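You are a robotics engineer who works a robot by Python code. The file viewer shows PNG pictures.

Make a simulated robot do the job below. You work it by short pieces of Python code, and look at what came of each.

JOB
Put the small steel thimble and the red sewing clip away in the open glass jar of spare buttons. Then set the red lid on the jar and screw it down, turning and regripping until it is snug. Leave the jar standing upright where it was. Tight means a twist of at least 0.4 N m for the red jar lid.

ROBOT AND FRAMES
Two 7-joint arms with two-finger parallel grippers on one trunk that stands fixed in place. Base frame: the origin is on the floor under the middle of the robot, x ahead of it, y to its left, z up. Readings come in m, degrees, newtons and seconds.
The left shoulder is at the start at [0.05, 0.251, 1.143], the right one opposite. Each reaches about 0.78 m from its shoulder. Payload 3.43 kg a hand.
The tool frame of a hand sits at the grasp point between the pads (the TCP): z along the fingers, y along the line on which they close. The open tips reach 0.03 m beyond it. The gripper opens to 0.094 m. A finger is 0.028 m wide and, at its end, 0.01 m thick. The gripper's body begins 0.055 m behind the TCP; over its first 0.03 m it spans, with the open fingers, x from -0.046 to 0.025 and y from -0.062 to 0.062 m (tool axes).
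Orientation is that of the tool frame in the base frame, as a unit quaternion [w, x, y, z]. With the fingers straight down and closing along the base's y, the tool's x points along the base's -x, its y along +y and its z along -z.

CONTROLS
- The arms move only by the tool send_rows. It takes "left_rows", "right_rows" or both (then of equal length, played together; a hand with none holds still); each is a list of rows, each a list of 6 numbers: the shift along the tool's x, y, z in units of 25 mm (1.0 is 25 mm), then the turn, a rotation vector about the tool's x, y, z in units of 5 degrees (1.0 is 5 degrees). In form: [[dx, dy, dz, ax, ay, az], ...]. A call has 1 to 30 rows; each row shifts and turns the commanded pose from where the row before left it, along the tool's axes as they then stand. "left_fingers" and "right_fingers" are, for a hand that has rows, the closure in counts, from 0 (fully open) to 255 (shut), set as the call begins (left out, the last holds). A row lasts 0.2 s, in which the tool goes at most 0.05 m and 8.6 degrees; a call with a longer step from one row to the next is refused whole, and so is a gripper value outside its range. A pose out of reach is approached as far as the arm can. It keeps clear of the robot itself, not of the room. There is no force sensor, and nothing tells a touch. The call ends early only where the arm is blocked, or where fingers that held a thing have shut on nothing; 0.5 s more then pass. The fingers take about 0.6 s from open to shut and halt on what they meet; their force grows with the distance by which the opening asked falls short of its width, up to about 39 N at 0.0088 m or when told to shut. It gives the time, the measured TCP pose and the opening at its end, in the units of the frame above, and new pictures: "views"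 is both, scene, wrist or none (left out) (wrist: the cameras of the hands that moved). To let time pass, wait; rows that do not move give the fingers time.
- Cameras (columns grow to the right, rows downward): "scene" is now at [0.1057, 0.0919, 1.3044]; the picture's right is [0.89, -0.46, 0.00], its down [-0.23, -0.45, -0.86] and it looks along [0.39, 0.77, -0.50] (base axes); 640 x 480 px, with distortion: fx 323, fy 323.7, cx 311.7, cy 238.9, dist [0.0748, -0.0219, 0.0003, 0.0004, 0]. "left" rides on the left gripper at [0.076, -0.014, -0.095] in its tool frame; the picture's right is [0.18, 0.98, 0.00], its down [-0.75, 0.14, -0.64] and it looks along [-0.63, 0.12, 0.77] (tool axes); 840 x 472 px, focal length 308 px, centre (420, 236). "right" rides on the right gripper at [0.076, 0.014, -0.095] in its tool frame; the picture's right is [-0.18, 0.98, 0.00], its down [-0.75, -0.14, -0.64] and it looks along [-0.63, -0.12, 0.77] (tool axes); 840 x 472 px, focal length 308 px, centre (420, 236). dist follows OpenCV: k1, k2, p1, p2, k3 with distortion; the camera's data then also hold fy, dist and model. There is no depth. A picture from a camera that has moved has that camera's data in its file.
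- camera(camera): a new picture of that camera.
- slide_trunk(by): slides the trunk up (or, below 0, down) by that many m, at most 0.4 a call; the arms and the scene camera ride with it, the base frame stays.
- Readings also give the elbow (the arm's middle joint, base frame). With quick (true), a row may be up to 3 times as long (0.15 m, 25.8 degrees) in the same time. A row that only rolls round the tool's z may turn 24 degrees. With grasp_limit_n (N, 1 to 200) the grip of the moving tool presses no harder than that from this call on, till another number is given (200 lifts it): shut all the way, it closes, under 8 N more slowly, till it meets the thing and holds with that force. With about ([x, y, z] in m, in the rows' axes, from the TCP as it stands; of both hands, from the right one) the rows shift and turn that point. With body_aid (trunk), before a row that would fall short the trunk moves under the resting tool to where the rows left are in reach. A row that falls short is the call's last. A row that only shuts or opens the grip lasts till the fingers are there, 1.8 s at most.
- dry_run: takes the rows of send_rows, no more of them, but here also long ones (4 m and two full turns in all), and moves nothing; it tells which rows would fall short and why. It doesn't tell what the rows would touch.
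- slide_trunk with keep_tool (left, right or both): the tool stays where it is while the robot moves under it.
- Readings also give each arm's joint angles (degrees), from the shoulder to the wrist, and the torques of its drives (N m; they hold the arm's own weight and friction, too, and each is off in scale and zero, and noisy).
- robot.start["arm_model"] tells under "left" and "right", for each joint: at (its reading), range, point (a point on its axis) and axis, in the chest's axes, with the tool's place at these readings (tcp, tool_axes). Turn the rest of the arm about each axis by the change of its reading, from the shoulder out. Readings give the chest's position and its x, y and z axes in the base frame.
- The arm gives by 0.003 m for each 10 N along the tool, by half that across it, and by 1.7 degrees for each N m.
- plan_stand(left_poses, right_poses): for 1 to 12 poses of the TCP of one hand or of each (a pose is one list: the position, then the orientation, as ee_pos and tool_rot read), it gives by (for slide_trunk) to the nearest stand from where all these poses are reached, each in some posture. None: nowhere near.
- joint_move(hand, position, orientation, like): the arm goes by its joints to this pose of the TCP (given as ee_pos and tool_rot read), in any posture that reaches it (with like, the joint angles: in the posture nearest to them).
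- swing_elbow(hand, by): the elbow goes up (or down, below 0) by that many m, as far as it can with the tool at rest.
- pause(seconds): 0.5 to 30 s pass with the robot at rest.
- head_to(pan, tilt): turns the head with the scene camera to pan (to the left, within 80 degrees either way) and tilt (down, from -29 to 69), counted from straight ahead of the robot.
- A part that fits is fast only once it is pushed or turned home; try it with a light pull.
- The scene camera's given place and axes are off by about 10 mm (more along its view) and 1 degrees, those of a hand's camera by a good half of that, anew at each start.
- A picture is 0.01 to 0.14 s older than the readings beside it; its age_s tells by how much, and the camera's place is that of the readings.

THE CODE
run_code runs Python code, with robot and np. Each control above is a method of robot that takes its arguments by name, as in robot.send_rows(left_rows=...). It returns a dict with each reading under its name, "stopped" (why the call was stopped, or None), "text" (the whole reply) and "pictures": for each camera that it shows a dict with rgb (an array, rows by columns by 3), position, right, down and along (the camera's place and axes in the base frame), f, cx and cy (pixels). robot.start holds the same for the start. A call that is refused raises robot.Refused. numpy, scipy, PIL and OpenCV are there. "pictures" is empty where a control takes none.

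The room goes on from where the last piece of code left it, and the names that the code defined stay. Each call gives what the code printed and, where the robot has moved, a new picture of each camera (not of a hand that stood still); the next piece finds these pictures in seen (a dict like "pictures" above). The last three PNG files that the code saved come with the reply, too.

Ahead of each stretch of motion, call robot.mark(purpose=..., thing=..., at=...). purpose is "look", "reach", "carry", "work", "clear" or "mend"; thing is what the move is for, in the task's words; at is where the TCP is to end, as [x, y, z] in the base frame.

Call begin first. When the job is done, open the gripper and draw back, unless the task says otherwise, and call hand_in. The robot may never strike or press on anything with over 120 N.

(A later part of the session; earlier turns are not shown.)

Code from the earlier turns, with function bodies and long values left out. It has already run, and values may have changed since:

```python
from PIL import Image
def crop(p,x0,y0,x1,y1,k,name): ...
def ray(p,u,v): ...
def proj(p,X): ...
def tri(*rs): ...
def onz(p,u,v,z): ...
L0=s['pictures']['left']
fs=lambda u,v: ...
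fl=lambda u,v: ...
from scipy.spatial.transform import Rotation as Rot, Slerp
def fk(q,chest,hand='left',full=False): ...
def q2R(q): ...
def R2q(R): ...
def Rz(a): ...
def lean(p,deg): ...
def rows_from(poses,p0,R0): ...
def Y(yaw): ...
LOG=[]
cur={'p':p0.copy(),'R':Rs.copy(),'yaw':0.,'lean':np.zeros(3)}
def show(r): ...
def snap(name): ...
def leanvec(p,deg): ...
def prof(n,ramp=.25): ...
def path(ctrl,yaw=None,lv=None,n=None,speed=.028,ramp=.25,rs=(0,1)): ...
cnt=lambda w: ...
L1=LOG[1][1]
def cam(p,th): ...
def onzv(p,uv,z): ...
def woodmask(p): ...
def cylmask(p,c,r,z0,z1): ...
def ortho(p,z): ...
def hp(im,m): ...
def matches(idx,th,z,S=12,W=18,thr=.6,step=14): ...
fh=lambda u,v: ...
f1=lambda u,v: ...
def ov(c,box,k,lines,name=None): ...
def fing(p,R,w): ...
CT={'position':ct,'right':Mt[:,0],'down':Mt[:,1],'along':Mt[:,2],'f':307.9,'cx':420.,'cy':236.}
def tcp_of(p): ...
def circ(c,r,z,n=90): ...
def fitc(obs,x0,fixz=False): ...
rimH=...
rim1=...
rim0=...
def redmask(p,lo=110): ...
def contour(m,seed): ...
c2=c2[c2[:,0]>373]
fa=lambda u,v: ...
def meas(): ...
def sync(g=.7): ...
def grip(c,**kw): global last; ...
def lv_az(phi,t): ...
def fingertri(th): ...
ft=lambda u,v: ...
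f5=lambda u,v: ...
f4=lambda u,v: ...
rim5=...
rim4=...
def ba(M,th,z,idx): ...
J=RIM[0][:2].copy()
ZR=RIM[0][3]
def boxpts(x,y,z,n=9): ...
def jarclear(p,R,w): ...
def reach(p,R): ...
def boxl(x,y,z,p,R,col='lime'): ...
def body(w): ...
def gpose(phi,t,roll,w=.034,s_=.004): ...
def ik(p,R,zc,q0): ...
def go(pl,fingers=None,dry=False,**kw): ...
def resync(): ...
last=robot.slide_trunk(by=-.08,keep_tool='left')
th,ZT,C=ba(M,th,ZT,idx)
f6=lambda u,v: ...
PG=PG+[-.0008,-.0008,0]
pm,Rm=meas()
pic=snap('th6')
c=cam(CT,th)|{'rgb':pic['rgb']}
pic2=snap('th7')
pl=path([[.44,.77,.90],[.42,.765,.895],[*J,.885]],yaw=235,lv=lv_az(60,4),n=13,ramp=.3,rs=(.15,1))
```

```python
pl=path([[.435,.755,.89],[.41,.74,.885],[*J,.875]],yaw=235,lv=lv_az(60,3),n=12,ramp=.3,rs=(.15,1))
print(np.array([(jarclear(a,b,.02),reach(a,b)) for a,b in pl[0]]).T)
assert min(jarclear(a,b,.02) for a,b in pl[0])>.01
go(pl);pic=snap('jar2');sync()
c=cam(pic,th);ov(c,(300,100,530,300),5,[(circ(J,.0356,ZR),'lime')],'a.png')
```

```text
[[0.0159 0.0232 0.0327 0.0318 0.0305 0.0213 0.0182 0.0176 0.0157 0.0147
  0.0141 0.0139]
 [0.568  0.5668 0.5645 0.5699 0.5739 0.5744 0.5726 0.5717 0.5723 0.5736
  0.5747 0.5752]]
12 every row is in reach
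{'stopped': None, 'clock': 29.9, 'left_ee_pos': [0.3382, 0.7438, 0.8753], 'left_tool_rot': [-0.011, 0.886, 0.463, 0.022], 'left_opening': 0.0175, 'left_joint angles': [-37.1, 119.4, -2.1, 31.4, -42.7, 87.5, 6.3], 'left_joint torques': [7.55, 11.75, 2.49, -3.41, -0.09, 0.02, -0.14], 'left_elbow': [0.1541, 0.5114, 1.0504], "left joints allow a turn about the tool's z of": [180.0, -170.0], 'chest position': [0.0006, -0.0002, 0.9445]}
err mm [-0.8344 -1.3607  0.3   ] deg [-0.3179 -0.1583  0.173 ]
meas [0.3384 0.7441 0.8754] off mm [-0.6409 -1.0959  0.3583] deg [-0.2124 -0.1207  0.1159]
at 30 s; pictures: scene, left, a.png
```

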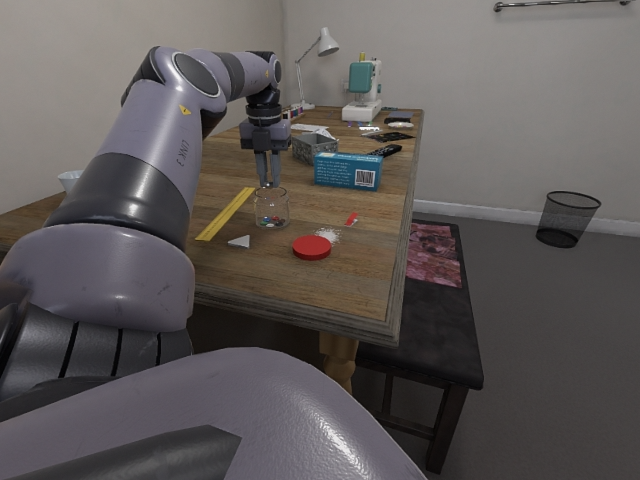

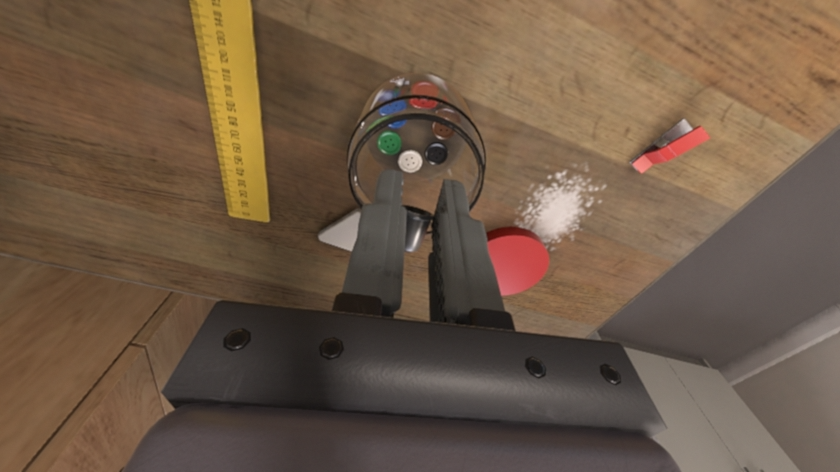

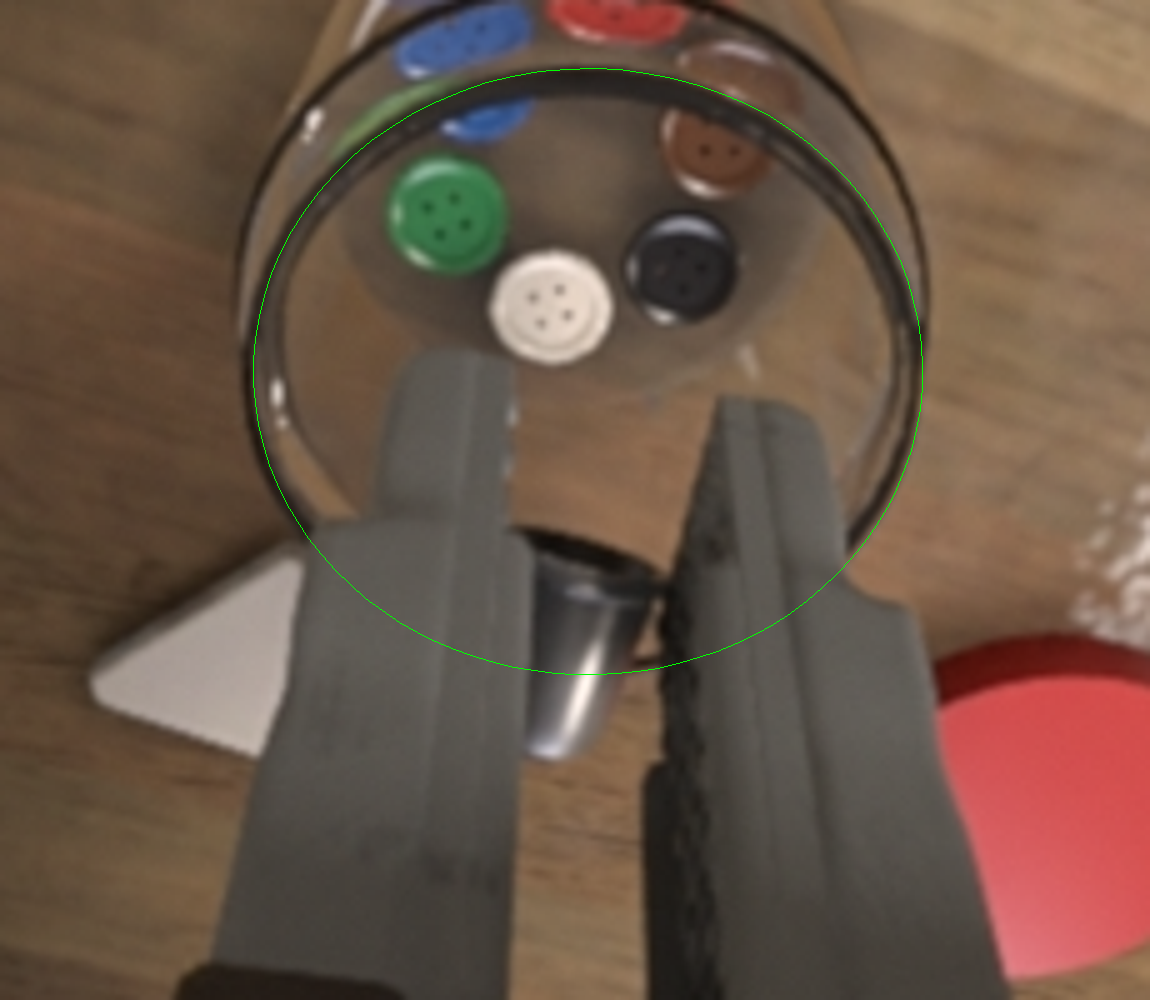

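```python
out=np.array([.5,.866]);Jt=J+out*.001
go(path([[*(Jt+out*.001),.85],[*Jt,.802]],lv=lv_az(60,1),n=9,ramp=.35));pic=snap('jar3');sync(0)
robot.mark(purpose='clear',thing='small steel thimble',at=[*J,.875])
grip(cnt(.0245));pic2=snap('jar4')
Image.fromarray(np.hstack([ov(q,(300,120,530,340),3,[]) for q in(pic,pic2)])).save('a.png')
k=[l[0] for l in LOG].index('jar2');crop(LOG[k][1],620,105,725,185,10,'b.png')
```

```text
9 every row is in reach
{'stopped': None, 'clock': 31.9, 'left_ee_pos': [0.3386, 0.747, 0.8012], 'left_tool_rot': [-0.005, 0.886, 0.463, 0.01], 'left_opening': 0.0175, 'left_joint angles': [-46.0, 115.7, 0.6, 34.1, -40.0, 80.1, 6.4], 'left_joint torques': [7.66, 10.38, 2.67, -3.51, -0.08, -0.03, -0.13], 'left_elbow': [0.1587, 0.5165, 1.0195], "left joints allow a turn about the tool's z of": [180.0, -170.0], 'chest position': [0.0007, -0.0002, 0.9445]}
err mm [-0.9344  0.9733 -0.8   ] deg [ 0.1708 -0.2534  0.1796]
meas [0.3387 0.7469 0.8013] off mm [-0.8681  0.9218 -0.7073] deg [ 0.1536 -0.2129  0.1401]
{'stopped': None, 'clock': 32.4, 'left_ee_pos': [0.3386, 0.7469, 0.8011], 'left_tool_rot': [-0.005, 0.886, 0.463, 0.01], 'left_opening': 0.0245, 'left_joint angles': [-46.1, 115.7, 0.7, 34.1, -40.0, 80.1, 6.5], 'left_joint torques': [7.83, 10.4, 2.77, -3.89, -0.06, 0.08, -0.18], 'left_elbow': [0.1587, 0.5165, 1.0195], "left joints allow a turn about the tool's z of": [180.0, -170.0], 'chest position': [0.0007, -0.0002, 0.9445]}
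at 32 s; pictures: scene, left, a.png, b.png
```

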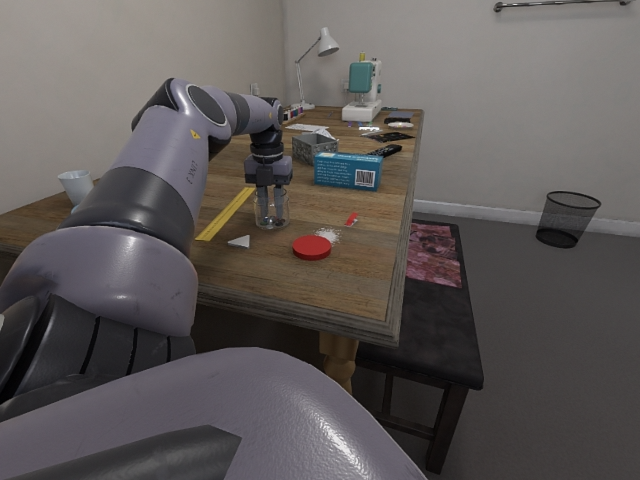

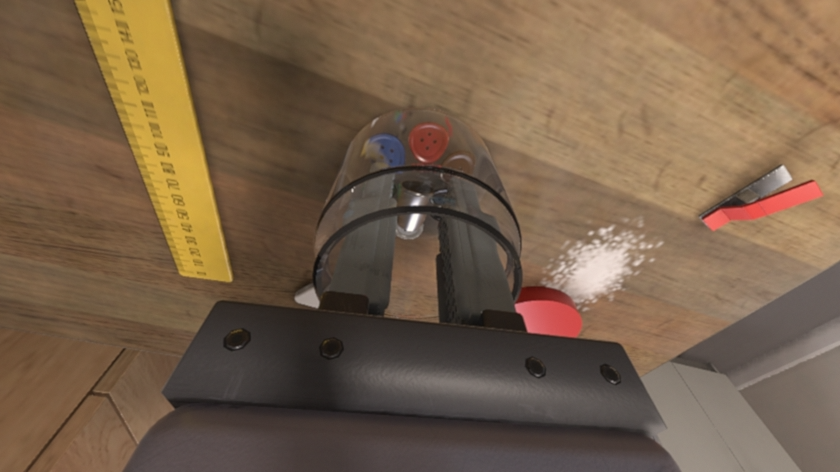

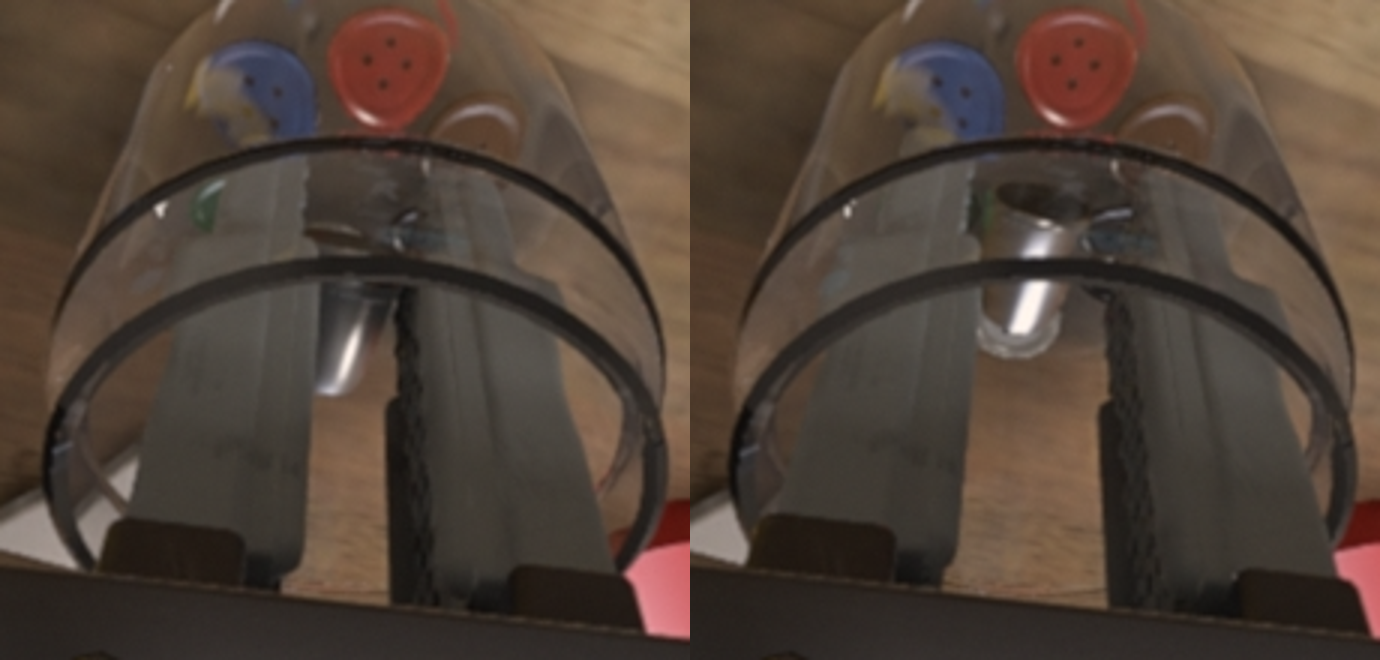

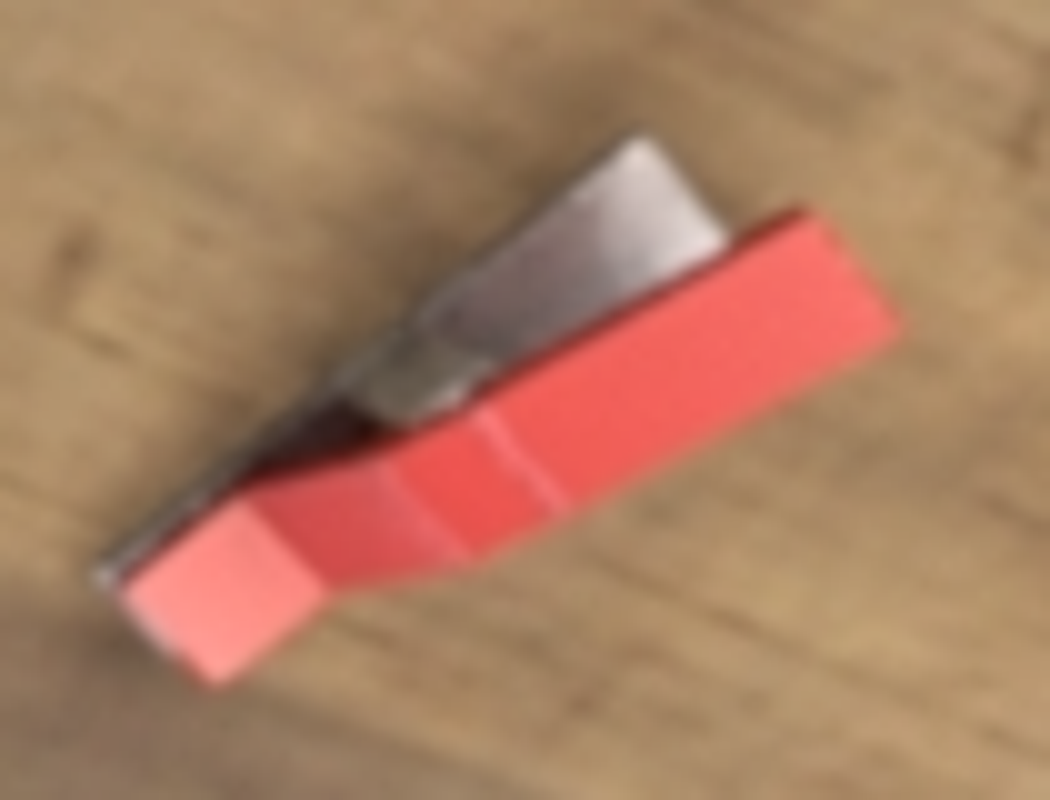

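```python
N={l[0]:i for i,l in enumerate(LOG)};print(N)
idx=[0,1,2,3,4,5,6,N['th5'],N['jar2'],N['jar4']];M=matches(idx,th,ZT,S=4,thr=.6,step=20);th,ZT,C=ba(M,th,ZT,idx)
fc=lambda u,v:(620+u/10-.5,105+v/10-.5);a=C[N['jar2']];b=C[N['jar4']]
print('nose L',tri(ray(a,*fc(122,598)),ray(C[2],*fa(372,367)),ray(C[3],368.5,93)))
print('nose R',tri(ray(a,*fc(215,688)),ray(C[2],*fa(510,360)),ray(C[3],404,94)))
print('tail L',tri(ray(a,*fc(810,208)),ray(b,813.5,179.5),ray(C[0],579,232.5)))
print('tail R',tri(ray(a,*fc(905,328)),ray(b,822.5,195.5),ray(C[0],571,234.5)))
print('base',[onz(a,*fc(*q),ZT+.002) for q in[(95,578),(640,133)]])
print('lid',fitc([(C[0],contour(redmask(L0,140),(582,148))),(C[1],contour(redmask(L1,140),(619,188))),(C[2],c2),(C[4],contour((LOG[4][1]['rgb'][...,0]>170)&(LOG[4][1]['rgb'][...,1]<110),(532,200)))],[.364,.595,.037,.765]))
```

```text
{'start': 0, 'low': 1, 'hov1': 2, 'th': 3, 'jar1': 4, 'th2': 5, 'th3': 6, 'th4': 7, 'th5': 8, 'th6': 9, 'th7': 10, 'jar2': 11, 'jar3': 12, 'jar4': 13}
th mm [ 0.8314 -4.0202 -6.5336] deg [-0.5853  0.0339  0.0974] z 0.7509381081133703 sd [0.3658 0.4793 0.607  0.5754 0.8909 1.2236 0.7965]
nose L (array([0.4808, 0.6554, 0.756 ]), [np.float64(0.00028240550882414076), np.float64(0.00034366114195808346), np.float64(8.510532747986124e-05)])
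nose R (array([0.4874, 0.6433, 0.7555]), [np.float64(5.833986130202258e-05), np.float64(9.055181715416246e-05), np.float64(0.00013291745793986203)])
tail L (array([0.5173, 0.6758, 0.7687]), [np.float64(0.00017483880486639992), np.float64(0.00012207270865342048), np.float64(6.969870666352907e-05)])
tail R (array([0.5243, 0.6632, 0.7688]), [np.float64(0.0002839771026487522), np.float64(0.0002935873025084715), np.float64(0.00017525566955837253)])
base [array([0.4803, 0.6556, 0.7529]), array([0.5169, 0.6761, 0.7529])]
lid (array([0.3646, 0.5963, 0.039 , 0.7635]), 0.68)
at 32 s; pictures: none, as the robot has not moved
```

```python
def poly(pts,rad):
    pts=[np.array(p,float) for p in pts];out=[pts[0]]
    for i in range(1,len(pts)-1):
        r=rad[i-1];r=(r,r) if np.isscalar(r) else r
        a,b,c=pts[i-1:i+2];u=(a-b)/np.linalg.norm(a-b);v=(c-b)/np.linalg.norm(c-b)
        for t in np.linspace(0,1,30): out.append((1-t)**2*(b+u*r[0])+2*t*(1-t)*b+t*t*(b+v*r[1]))
    return np.array(out+[pts[-1]])
def path2(pts,rad,yaw=None,lv=None,n=20,ramp=.25,rs=(0,1),ls=None):
    P=poly([cur['p']]+pts,rad);L=np.r_[0,np.cumsum(np.linalg.norm(np.diff(P,axis=0),axis=1)+1e-10)]
    yaw=cur['yaw'] if yaw is None else yaw; lv=cur['lean'] if lv is None else np.array(lv,float);poses=[];ls=ls or rs
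    for f in prof(n,ramp):
        g=np.clip((f-rs[0])/(rs[1]-rs[0]),0,1);h=np.clip((f-ls[0])/(ls[1]-ls[0]),0,1)
        poses.append((np.array([np.interp(f*L[-1],L,P[:,k]) for k in range(3)]),Rot.from_rotvec(cur['lean']*(1-h)+lv*h).as_matrix()@Y(cur['yaw']*(1-g)+yaw*g)))
    return poses,yaw,lv
sync(.6);ZT=.7512
Rc=Rot.from_rotvec(lv_az(28.8,11)).as_matrix()@Y(208.8)
cc=np.array([.5022,.6594,ZT+.008]);pc=cc-Rc@[0,0,.026];pc[2]+=ZT+.0018-(body(.025)@Rc.T+pc)[:,2].min();print(pc,reach(pc,Rc))
pl=path2([[*J,.885],[pc[0]-.006,pc[1]-.0033,.87],pc],[(.028,.05),(.05,.05)],yaw=208.8,lv=lv_az(28.8,11),n=21,ramp=.3,rs=(.2,.8),ls=(.05,.75))
print(np.array([(*a,reach(a,b)) for a,b in pl[0]]))
robot.mark(purpose='reach',thing='red sewing clip',at=pc.tolist())
go(pl);pic=snap('clip1');sync(0)
ov(cam(CT,th)|{'rgb':pic['rgb']},(340,120,500,270),6,fing(np.zeros(3),np.eye(3),last['left_opening']),'a.png')
```

```text
meas [0.3387 0.7468 0.8011] off mm [-0.7886  0.8089 -0.8787] deg [ 0.1414 -0.2099  0.1645]
[0.4979 0.657  0.7851] 0.5698688528637057
[[0.3391 0.7465 0.8032 0.5723]
 [0.3391 0.7464 0.8083 0.5727]
 [0.3391 0.7463 0.8168 0.5734]
 [0.3391 0.7461 0.8288 0.5732]
 [0.339  0.7458 0.8441 0.5733]
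 [0.3396 0.7452 0.8628 0.5739]
 [0.3515 0.7378 0.8779 0.5739]
 [0.3696 0.7269 0.8813 0.5723]
 [0.388  0.7159 0.8802 0.5705]
 [0.4064 0.7049 0.8784 0.5692]
 [0.4248 0.6939 0.8766 0.5685]
 [0.4432 0.6829 0.8748 0.5686]
 [0.4614 0.672  0.8718 0.5692]
 [0.4782 0.6626 0.8625 0.5692]
 [0.4898 0.6569 0.8456 0.5701]
 [0.4946 0.6555 0.8276 0.5701]
 [0.4959 0.656  0.8123 0.5697]
 [0.4968 0.6564 0.8004 0.5696]
 [0.4974 0.6567 0.7919 0.5697]
 [0.4977 0.6569 0.7868 0.5698]
 [0.4979 0.657  0.7851 0.5699]]
21 every row is in reach
{'stopped': None, 'clock': 37.1, 'left_ee_pos': [0.4975, 0.6573, 0.7838], 'left_tool_rot': [-0.023, 0.965, 0.247, 0.091], 'left_opening': 0.0245, 'left_joint angles': [-63.6, 130.6, 13.8, 34.5, -32.8, 67.3, -4.8], 'left_joint torques': [12.54, 5.27, 2.29, -4.07, -0.08, -0.19, -0.17], 'left_elbow': [0.2348, 0.4756, 1.0141], "left joints allow a turn about the tool's z of": [170.0, -190.0], 'chest position': [0.0007, -0.0002, 0.9445]}
err mm [-0.3526  0.29   -1.3201] deg [-0.1409  0.1897 -0.0889]
meas [0.4986 0.6571 0.7836] off mm [ 0.7535  0.1061 -1.4941] deg [-0.0779  0.2386 -0.0105]
at 37 s; pictures: scene, left, a.png
```

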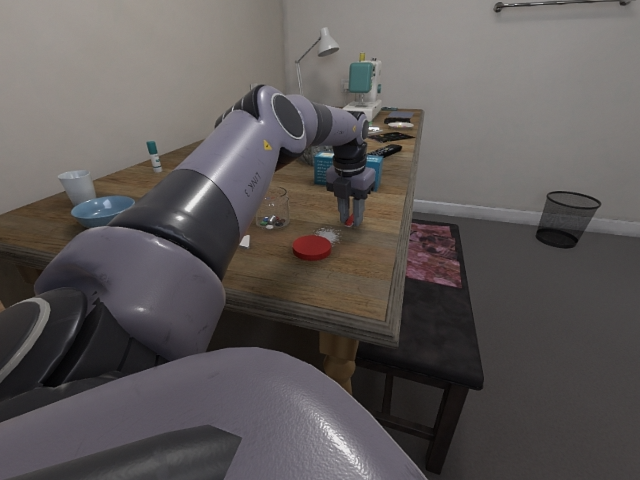

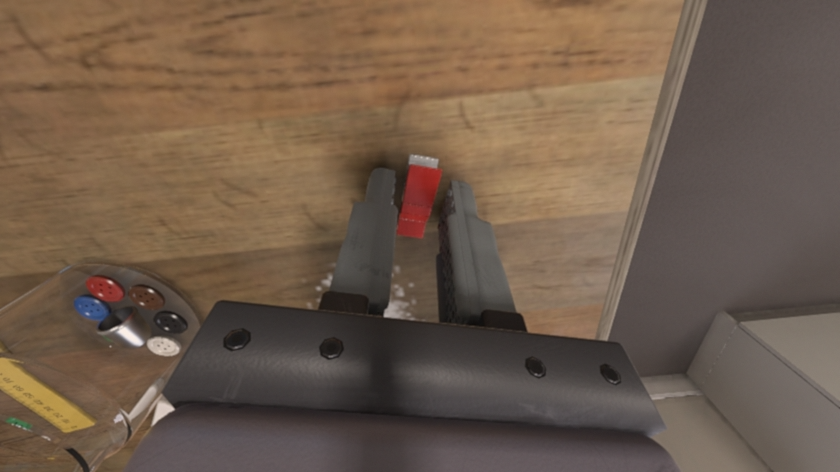

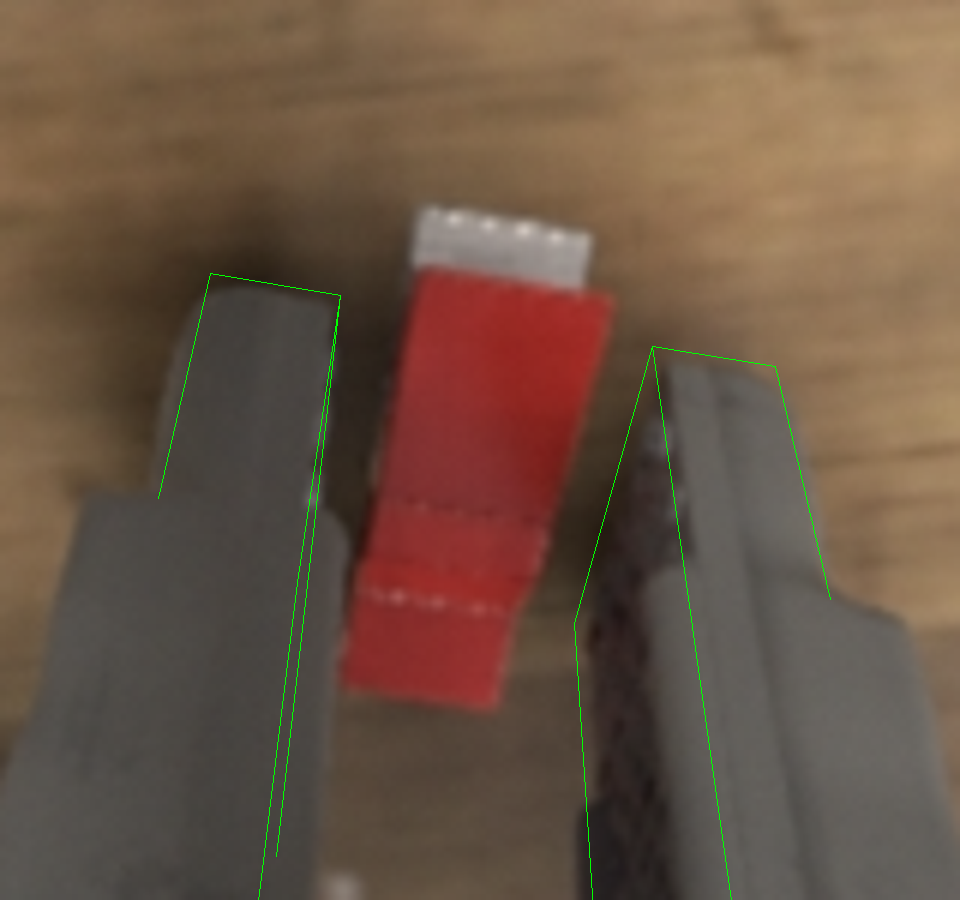

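```python
grip(255,grasp_limit_n=8);pic=snap('clip2')
assert .011<last['left_opening']<.016
sync(.5)
pl=path2([[pc[0]-.006,pc[1]-.0033,.88],[*J,.882]],[(.055,.055)],yaw=222,lv=lv_az(55,3.5),n=15,ramp=.3,rs=(.25,1),ls=(.3,1))
print(np.array([(*a,reach(a,b)) for a,b in pl[0]]))
robot.mark(purpose='carry',thing='red sewing clip',at=[*J,.816])
go(pl);pic2=snap('clip3');sync()
c=cam(pic2,th);ov(c,(300,60,530,270),5,[(circ(J,.0356,ZR-.0006),'lime')],'a.png')
```

```text
{'stopped': None, 'clock': 38.4, 'left_ee_pos': [0.4974, 0.6574, 0.7836], 'left_tool_rot': [-0.023, 0.965, 0.247, 0.091], 'left_opening': 0.0139, 'left_joint angles': [-63.6, 130.6, 13.8, 34.5, -32.8, 67.3, -4.8], 'left_joint torques': [12.48, 5.71, 2.63, -4.13, -0.06, -0.07, -0.18], 'left_elbow': [0.2348, 0.4756, 1.0141], "left joints allow a turn about the tool's z of": [170.0, -190.0], 'chest position': [0.0007, -0.0002, 0.9445]}
meas [0.4985 0.6572 0.7835] off mm [ 0.6863  0.1692 -1.6259] deg [-0.0776  0.2408 -0.0051]
[[0.498  0.657  0.787  0.5701]
 [0.4975 0.6567 0.795  0.57  ]
 [0.4966 0.6562 0.8084 0.57  ]
 [0.4953 0.6556 0.8271 0.5706]
 [0.4904 0.6568 0.8505 0.5712]
 [0.4777 0.663  0.8696 0.5718]
 [0.4585 0.6738 0.879  0.5714]
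 [0.4379 0.686  0.8807 0.5703]
 [0.4172 0.6984 0.881  0.5697]
 [0.3965 0.7108 0.8812 0.57  ]
 [0.3758 0.7232 0.8815 0.5711]
 [0.3597 0.7328 0.8817 0.5725]
 [0.3482 0.7397 0.8819 0.5738]
 [0.3413 0.7438 0.882  0.5747]
 [0.339  0.7452 0.882  0.5751]]
15 every row is in reach
{'stopped': None, 'clock': 41.7, 'left_ee_pos': [0.3379, 0.7434, 0.8818], 'left_tool_rot': [-0.019, 0.933, 0.358, 0.026], 'left_opening': 0.014, 'left_joint angles': [-34.8, 119.8, -3.3, 32.5, -43.2, 87.2, -6.4], 'left_joint torques': [7.67, 12.01, 2.89, -3.43, -0.05, -0.01, -0.19], 'left_elbow': [0.1522, 0.5081, 1.0518], "left joints allow a turn about the tool's z of": [170.0, -180.0], 'chest position': [0.0007, -0.0002, 0.9445]}
err mm [-1.1344 -1.7607 -0.2   ] deg [ 0.2346  0.0059 -0.0113]
meas [0.3384 0.7436 0.8826] off mm [-0.6117 -1.544   0.6373] deg [ 0.2533 -0.0421 -0.0456]
at 42 s; pictures: scene, left, a.png
```

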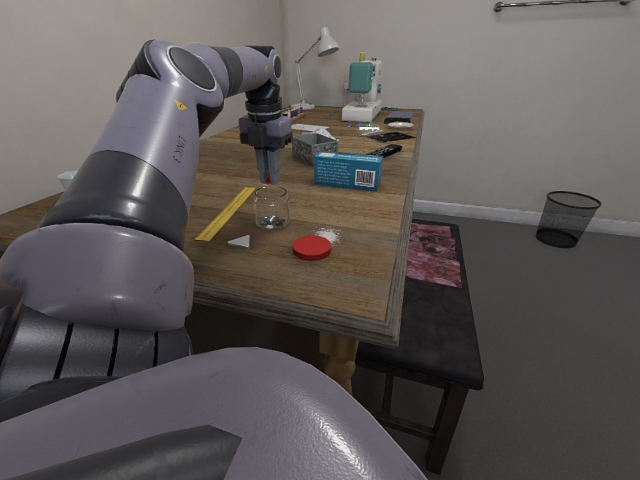

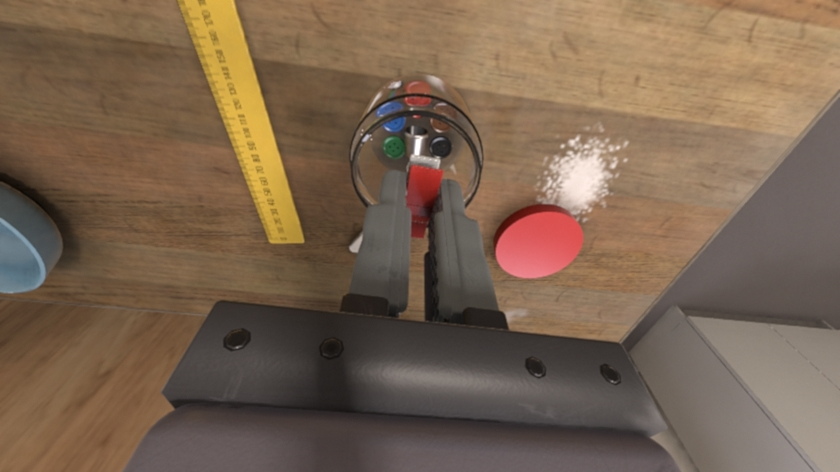

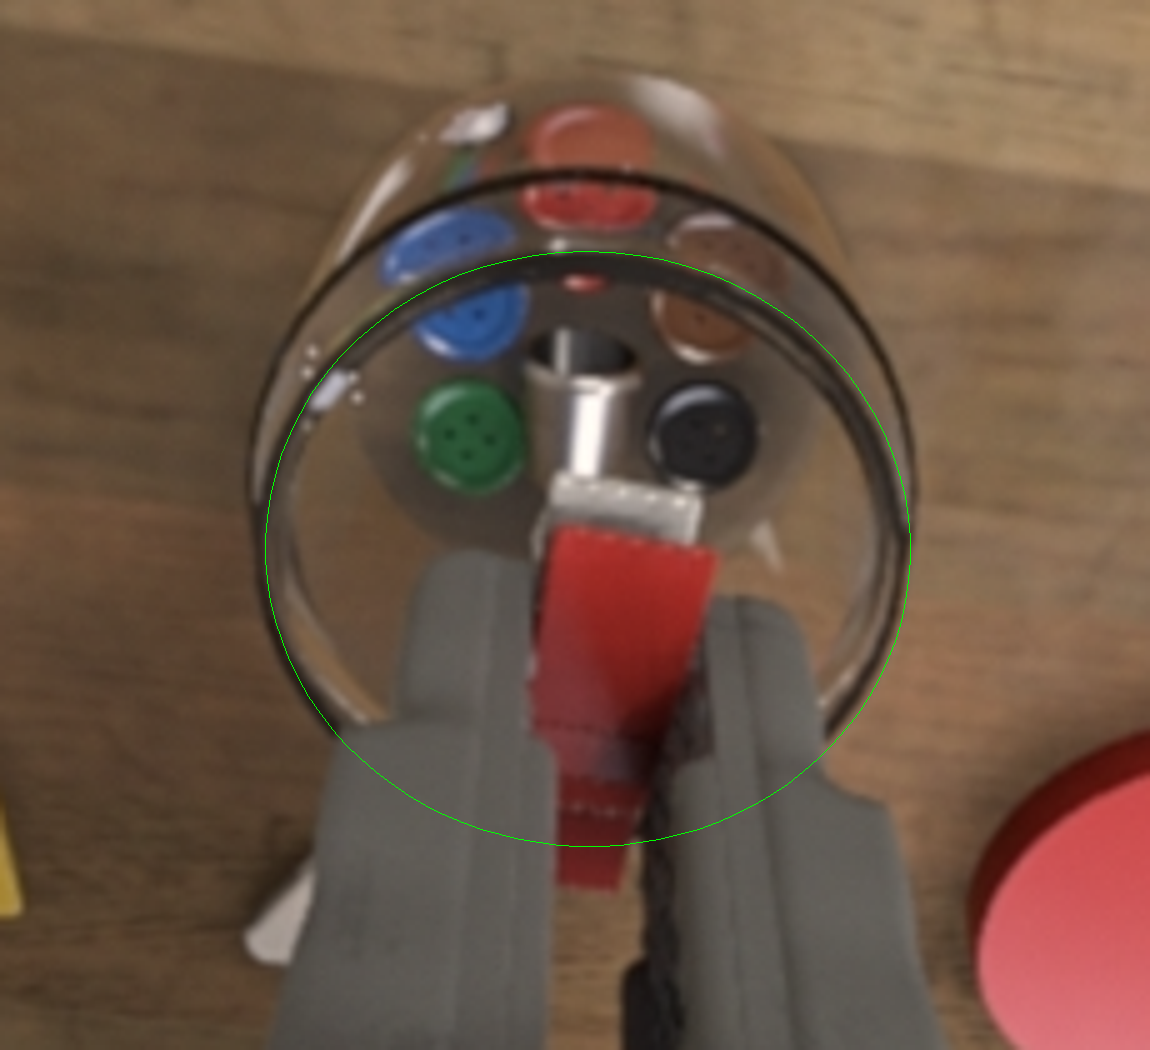

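```python
Jt=J+[-.0003,0]
go(path([[*Jt,.85],[*Jt,.812]],lv=lv_az(55,1),n=8,ramp=.35));pic=snap('clip4');sync(0)
robot.mark(purpose='clear',thing='red sewing clip',at=[*J,.892])
grip(cnt(.021));pic=snap('clip5')
assert last['left_opening']>.018
last=robot.slide_trunk(by=.08);show(last);pic=snap('clip6');resync()
c=cam(pic,th);ov(c,(300,50,530,260),5,[(circ(J,.0356,ZR-.0006),'lime')],'a.png')
```

```text
8 every row is in reach
{'stopped': None, 'clock': 43.6, 'left_ee_pos': [0.3383, 0.7467, 0.81], 'left_tool_rot': [-0.004, 0.934, 0.358, 0.005], 'left_opening': 0.014, 'left_joint angles': [-45.2, 116.2, 0.3, 33.3, -39.8, 81.9, -7.2], 'left_joint torques': [7.83, 10.46, 2.92, -3.94, 0.0, 0.0, -0.2], 'left_elbow': [0.1539, 0.5161, 1.0233], "left joints allow a turn about the tool's z of": [170.0, -190.0], 'chest position': [0.0007, -0.0001, 0.9445]}
err mm [-0.4344  1.5393 -2.    ] deg [-0.1858  0.2034 -0.0561]
meas [0.3382 0.7456 0.8104] off mm [-0.5251  0.4889 -1.5868] deg [-0.2528  0.0861 -0.1313]
{'stopped': None, 'clock': 44.3, 'left_ee_pos': [0.3383, 0.7466, 0.8101], 'left_tool_rot': [-0.004, 0.934, 0.358, 0.005], 'left_opening': 0.0212, 'left_joint angles': [-45.2, 116.2, 0.3, 33.3, -39.8, 81.9, -7.2], 'left_joint torques': [8.19, 10.51, 2.58, -3.67, -0.08, 0.07, -0.19], 'left_elbow': [0.1539, 0.5161, 1.0233], "left joints allow a turn about the tool's z of": [170.0, -190.0], 'chest position': [0.0007, -0.0002, 0.9445]}
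{'stopped': None, 'clock': 45.8, 'left_ee_pos': [0.3378, 0.7449, 0.8908], 'left_tool_rot': [-0.004, 0.934, 0.358, 0.005], 'left_opening': 0.0212, 'left_joint angles': [-45.3, 115.6, 2.8, 33.1, -42.3, 82.6, -6.6], 'left_joint torques': [7.57, 11.16, 2.92, -3.61, 0.02, 0.15, -0.21], 'left_elbow': [0.1553, 0.5156, 1.1013], 'chest position': [0.0, 0.001, 1.0226]}
meas [0.3384 0.7456 0.8909] off mm [-0.3352  0.4111 78.8749] deg [-0.2397  0.1083 -0.0659]
at 46 s; pictures: scene, right, left, a.png
```

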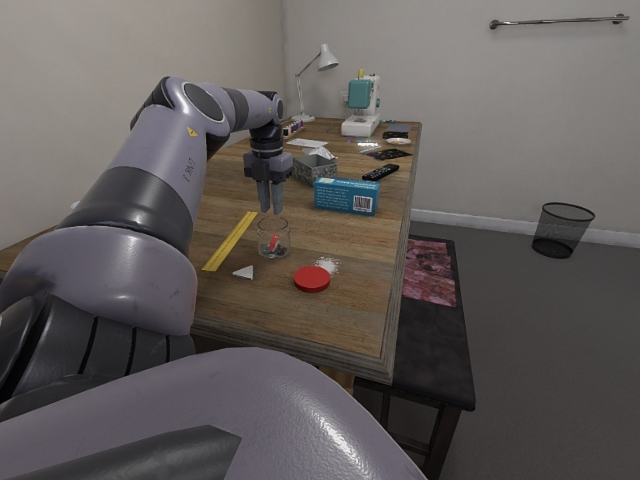

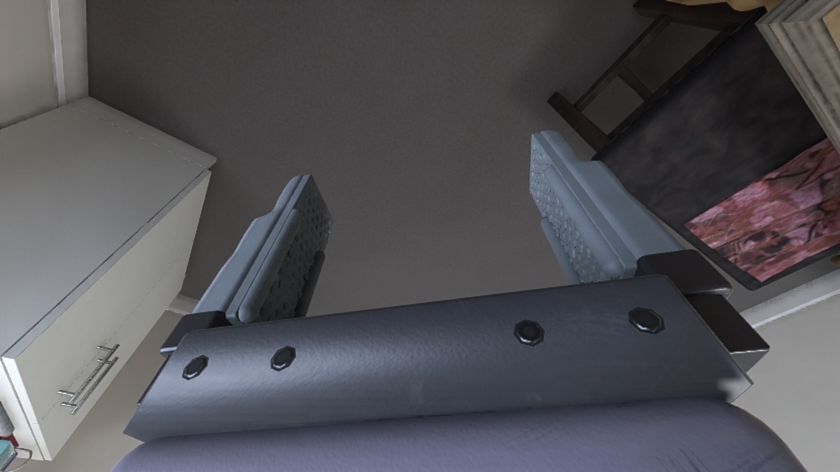

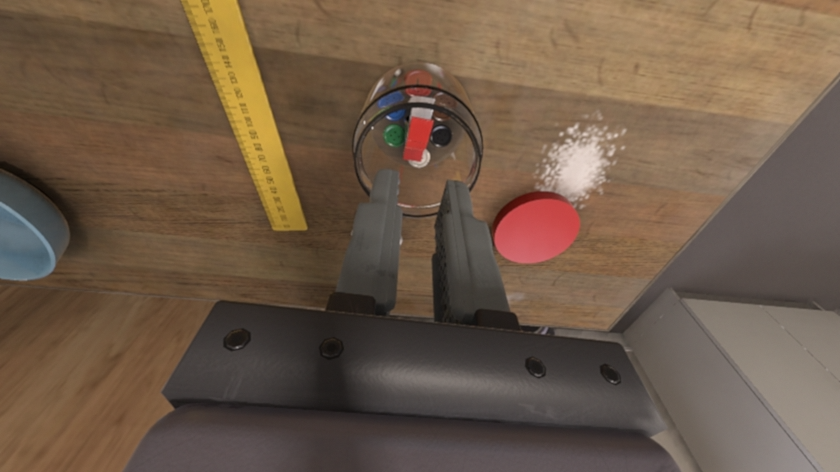

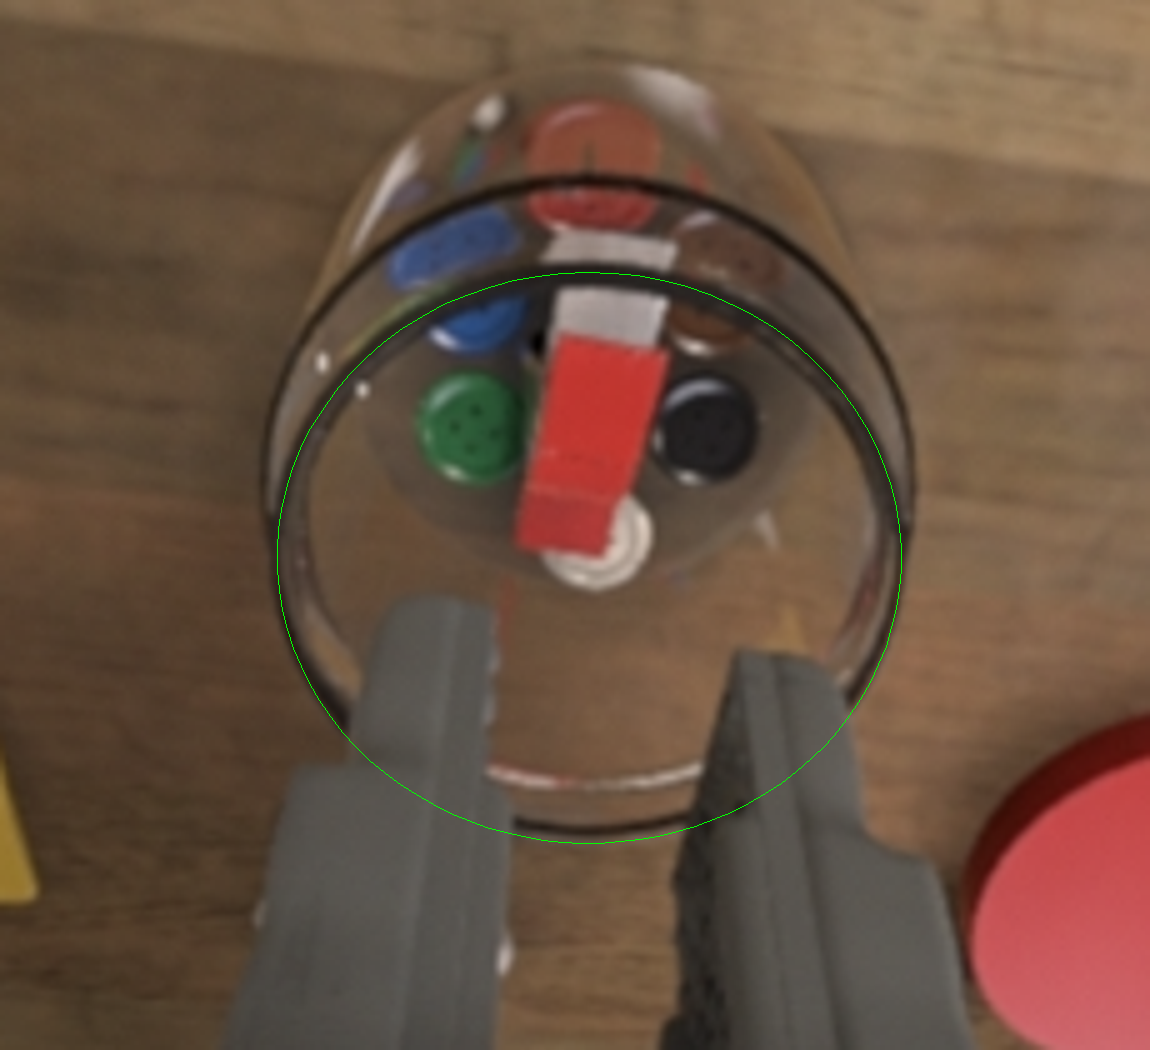

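```python
N={l[0]:i for i,l in enumerate(LOG)}
idx=[0,1,2,3,4,5,6,N['th5'],N['jar2'],N['jar4'],N['clip1'],N['clip3'],N['clip6']];M=matches(idx,th,ZT,S=4,thr=.6,step=22);th,ZT,C=ba(M,th,ZT,idx)
g=lambda x0,y0,k,L:[(x0+u/k-.5,y0+v/k-.5) for u,v in L]
rA=g(300,100,5,[(590,68),(430,95),(310,200),(245,370),(265,475),(300,535),(855,545),(900,470),(920,350),(850,200),(730,95),(645,665)])
rB=g(300,60,5,[(585,252),(420,295),(300,420),(258,560),(290,680),(335,738),(825,735),(885,640),(905,540),(850,385),(730,285)])
rC=g(300,50,5,[(590,260),(420,310),(310,425),(272,550),(305,675),(345,730),(520,830),(590,836),(690,822),(850,705),(902,560),(840,385),(720,285)])
obs=[(C[5],rim5),(C[4],rim4),(C[N['jar2']],rA),(C[N['clip3']],rB),(C[N['clip6']],rC)]
RIM=fitc([(C[2],rimH),(C[1],rim1),(C[0],rim0)],[.338,.745,.034,.825]);print('rim',RIM)
print('outer free',fitc(obs,[.338,.745,.035,.829]))
for o in obs: print(fitc([o],[.338,.745,.035,RIM[0][3]],True))
def topc(i,seed):
    im=LOG[i][1]['rgb'].astype(float);r0=im[seed[1],seed[0],0];return contour((im[...,0]>.84*r0)&(im[...,0]>1.8*im[...,1]),seed)
lo=[(C[0],topc(0,(582,148))),(C[1],topc(1,(619,188))),(C[2],c2),(C[4],topc(4,(532,200))),(C[N['clip3']],topc(N['clip3'],(540,243))),(C[N['clip6']],topc(N['clip6'],(537,232)))]
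LID=fitc(lo,[.364,.595,.037,.765]);print('lid',LID);lid=LID[0]
ov(C[N['clip6']],(480,180,600,275),9,[(circ(lid,lid[2],lid[3]),'lime'),(circ(lid,lid[2],ZT),'cyan')],'a.png')
ov(C[N['clip1']],(0,250,230,472),4,[(circ(RIM[0],.0356,RIM[0][3]),'lime')],'b.png')
```

```text
th mm [ 0.7341 -4.2247 -6.4484] deg [-0.5999  0.0464  0.1013] z 0.7505766064668539 sd [0.3553 0.4637 0.6023 0.5158 0.8451 1.1521 0.781 ]
rim (array([0.3389, 0.7458, 0.0346, 0.8283]), 0.42)
outer free (array([0.3387, 0.7457, 0.0358, 0.8273]), 0.46)
(array([0.3395, 0.746 , 0.0359, 0.8283]), 0.37)
(array([0.339 , 0.7456, 0.0359, 0.8283]), 0.44)
(array([0.3389, 0.7462, 0.0355, 0.8283]), 0.34)
(array([0.3389, 0.746 , 0.0354, 0.8283]), 0.41)
(array([0.3389, 0.7461, 0.0354, 0.8283]), 0.25)
lid (array([0.3651, 0.5965, 0.0386, 0.7635]), 0.66)
at 46 s; pictures: a.png, b.png
```

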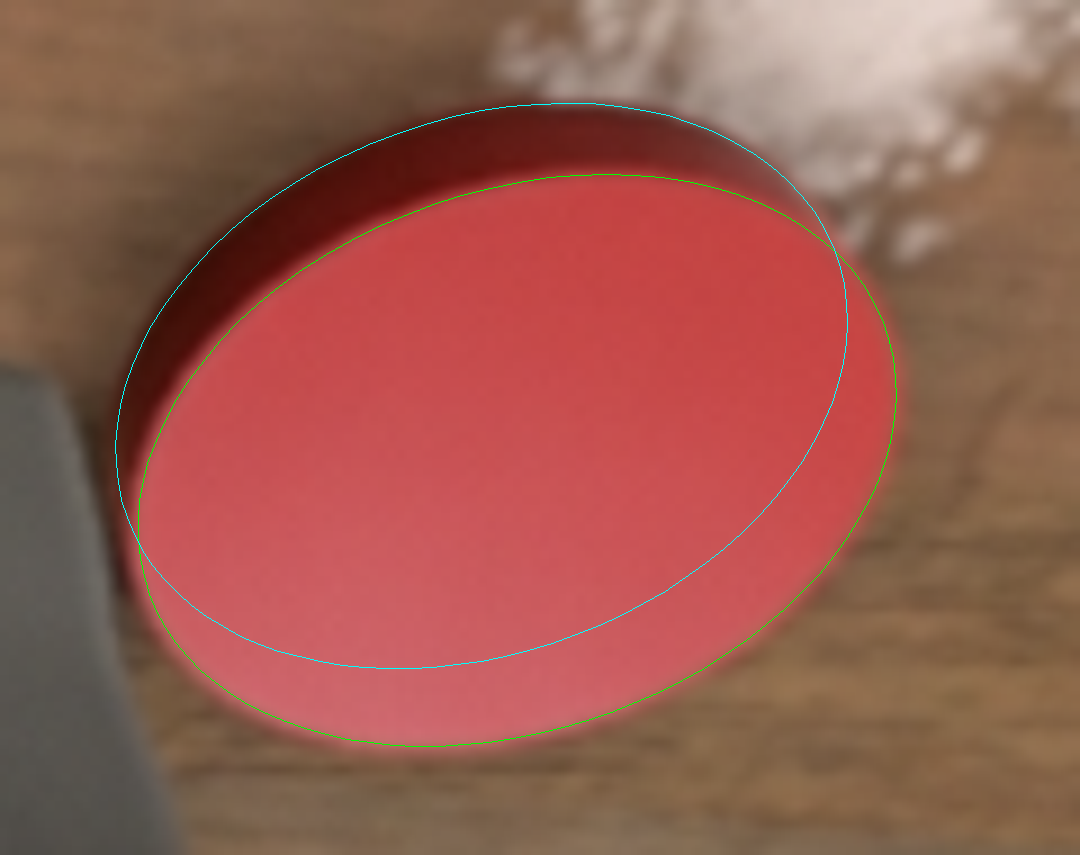

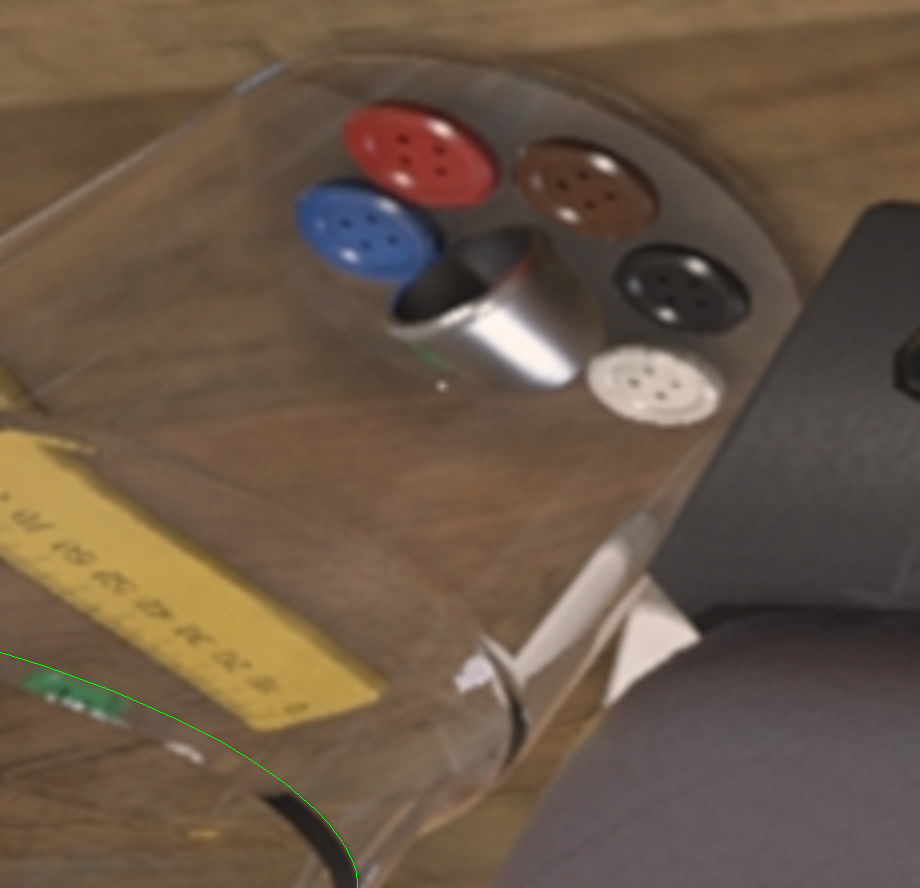

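```python
J=np.array([.3389,.7460]);ZR=.828;ZT=.7508
PL=np.array([.3650,.5963,.7835])
pl=path2([[PL[0],PL[1],.87],PL],[(.07,.06)],yaw=318,lv=[0,0,0],n=17,ramp=.25,rs=(0,.95))
print(np.array([(*a,jarclear(a,b,.094)) for a,b in pl[0]]))
robot.mark(purpose='reach',thing='red lid',at=PL.tolist())
go(pl,fingers=0,grasp_limit_n=200);pic=snap('lid1');sync(0)
c=cam(CT,th)|{'rgb':pic['rgb']};pm,Rm=meas()
ov(c,(290,110,560,310),4,[(circ([0,0],.039,pm[2]-.7637),'lime'),(circ([0,0],.039,pm[2]-ZT),'cyan')],'a.png')
```

```text
[[0.3387 0.7436 0.8906 0.0314]
 [0.3398 0.7377 0.8898 0.0306]
 [0.3416 0.7279 0.8884 0.0292]
 [0.344  0.7141 0.8865 0.0273]
 [0.347  0.6974 0.8841 0.0251]
 [0.35   0.6806 0.8818 0.0236]
 [0.353  0.6639 0.8794 0.0327]
 [0.3559 0.6474 0.876  0.0483]
 [0.3587 0.6315 0.8702 0.0641]
 [0.3613 0.6173 0.861  0.0772]
 [0.3632 0.6061 0.8483 0.0856]
 [0.3645 0.5992 0.8327 0.0795]
 [0.365  0.5965 0.8158 0.0669]
 [0.365  0.5963 0.8017 0.0604]
 [0.365  0.5963 0.7916 0.0574]
 [0.365  0.5963 0.7855 0.0536]
 [0.365  0.5963 0.7835 0.0524]]
17 every row is in reach
{'stopped': None, 'clock': 49.6, 'left_ee_pos': [0.3652, 0.5973, 0.7833], 'left_tool_rot': [0.0, 0.359, 0.933, 0.002], 'left_opening': 0.094, 'left_joint angles': [-36.0, 128.9, -20.1, 81.5, -32.5, 46.6, 111.3], 'left_joint torques': [8.41, 9.08, 3.03, -3.24, -0.08, 0.05, -0.16], 'left_elbow': [0.169, 0.4849, 1.1594], "left joints allow a turn about the tool's z of": [300.0, -90.0], 'chest position': [0.0, 0.001, 1.0226]}
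err mm [ 0.2  1.  -0.2] deg [ 0.214  -0.0822 -0.0915]
meas [0.3649 0.5969 0.7832] off mm [-0.0987  0.6469 -0.3428] deg [ 0.2236 -0.0897 -0.0833]
at 50 s; pictures: scene, left, a.png
```

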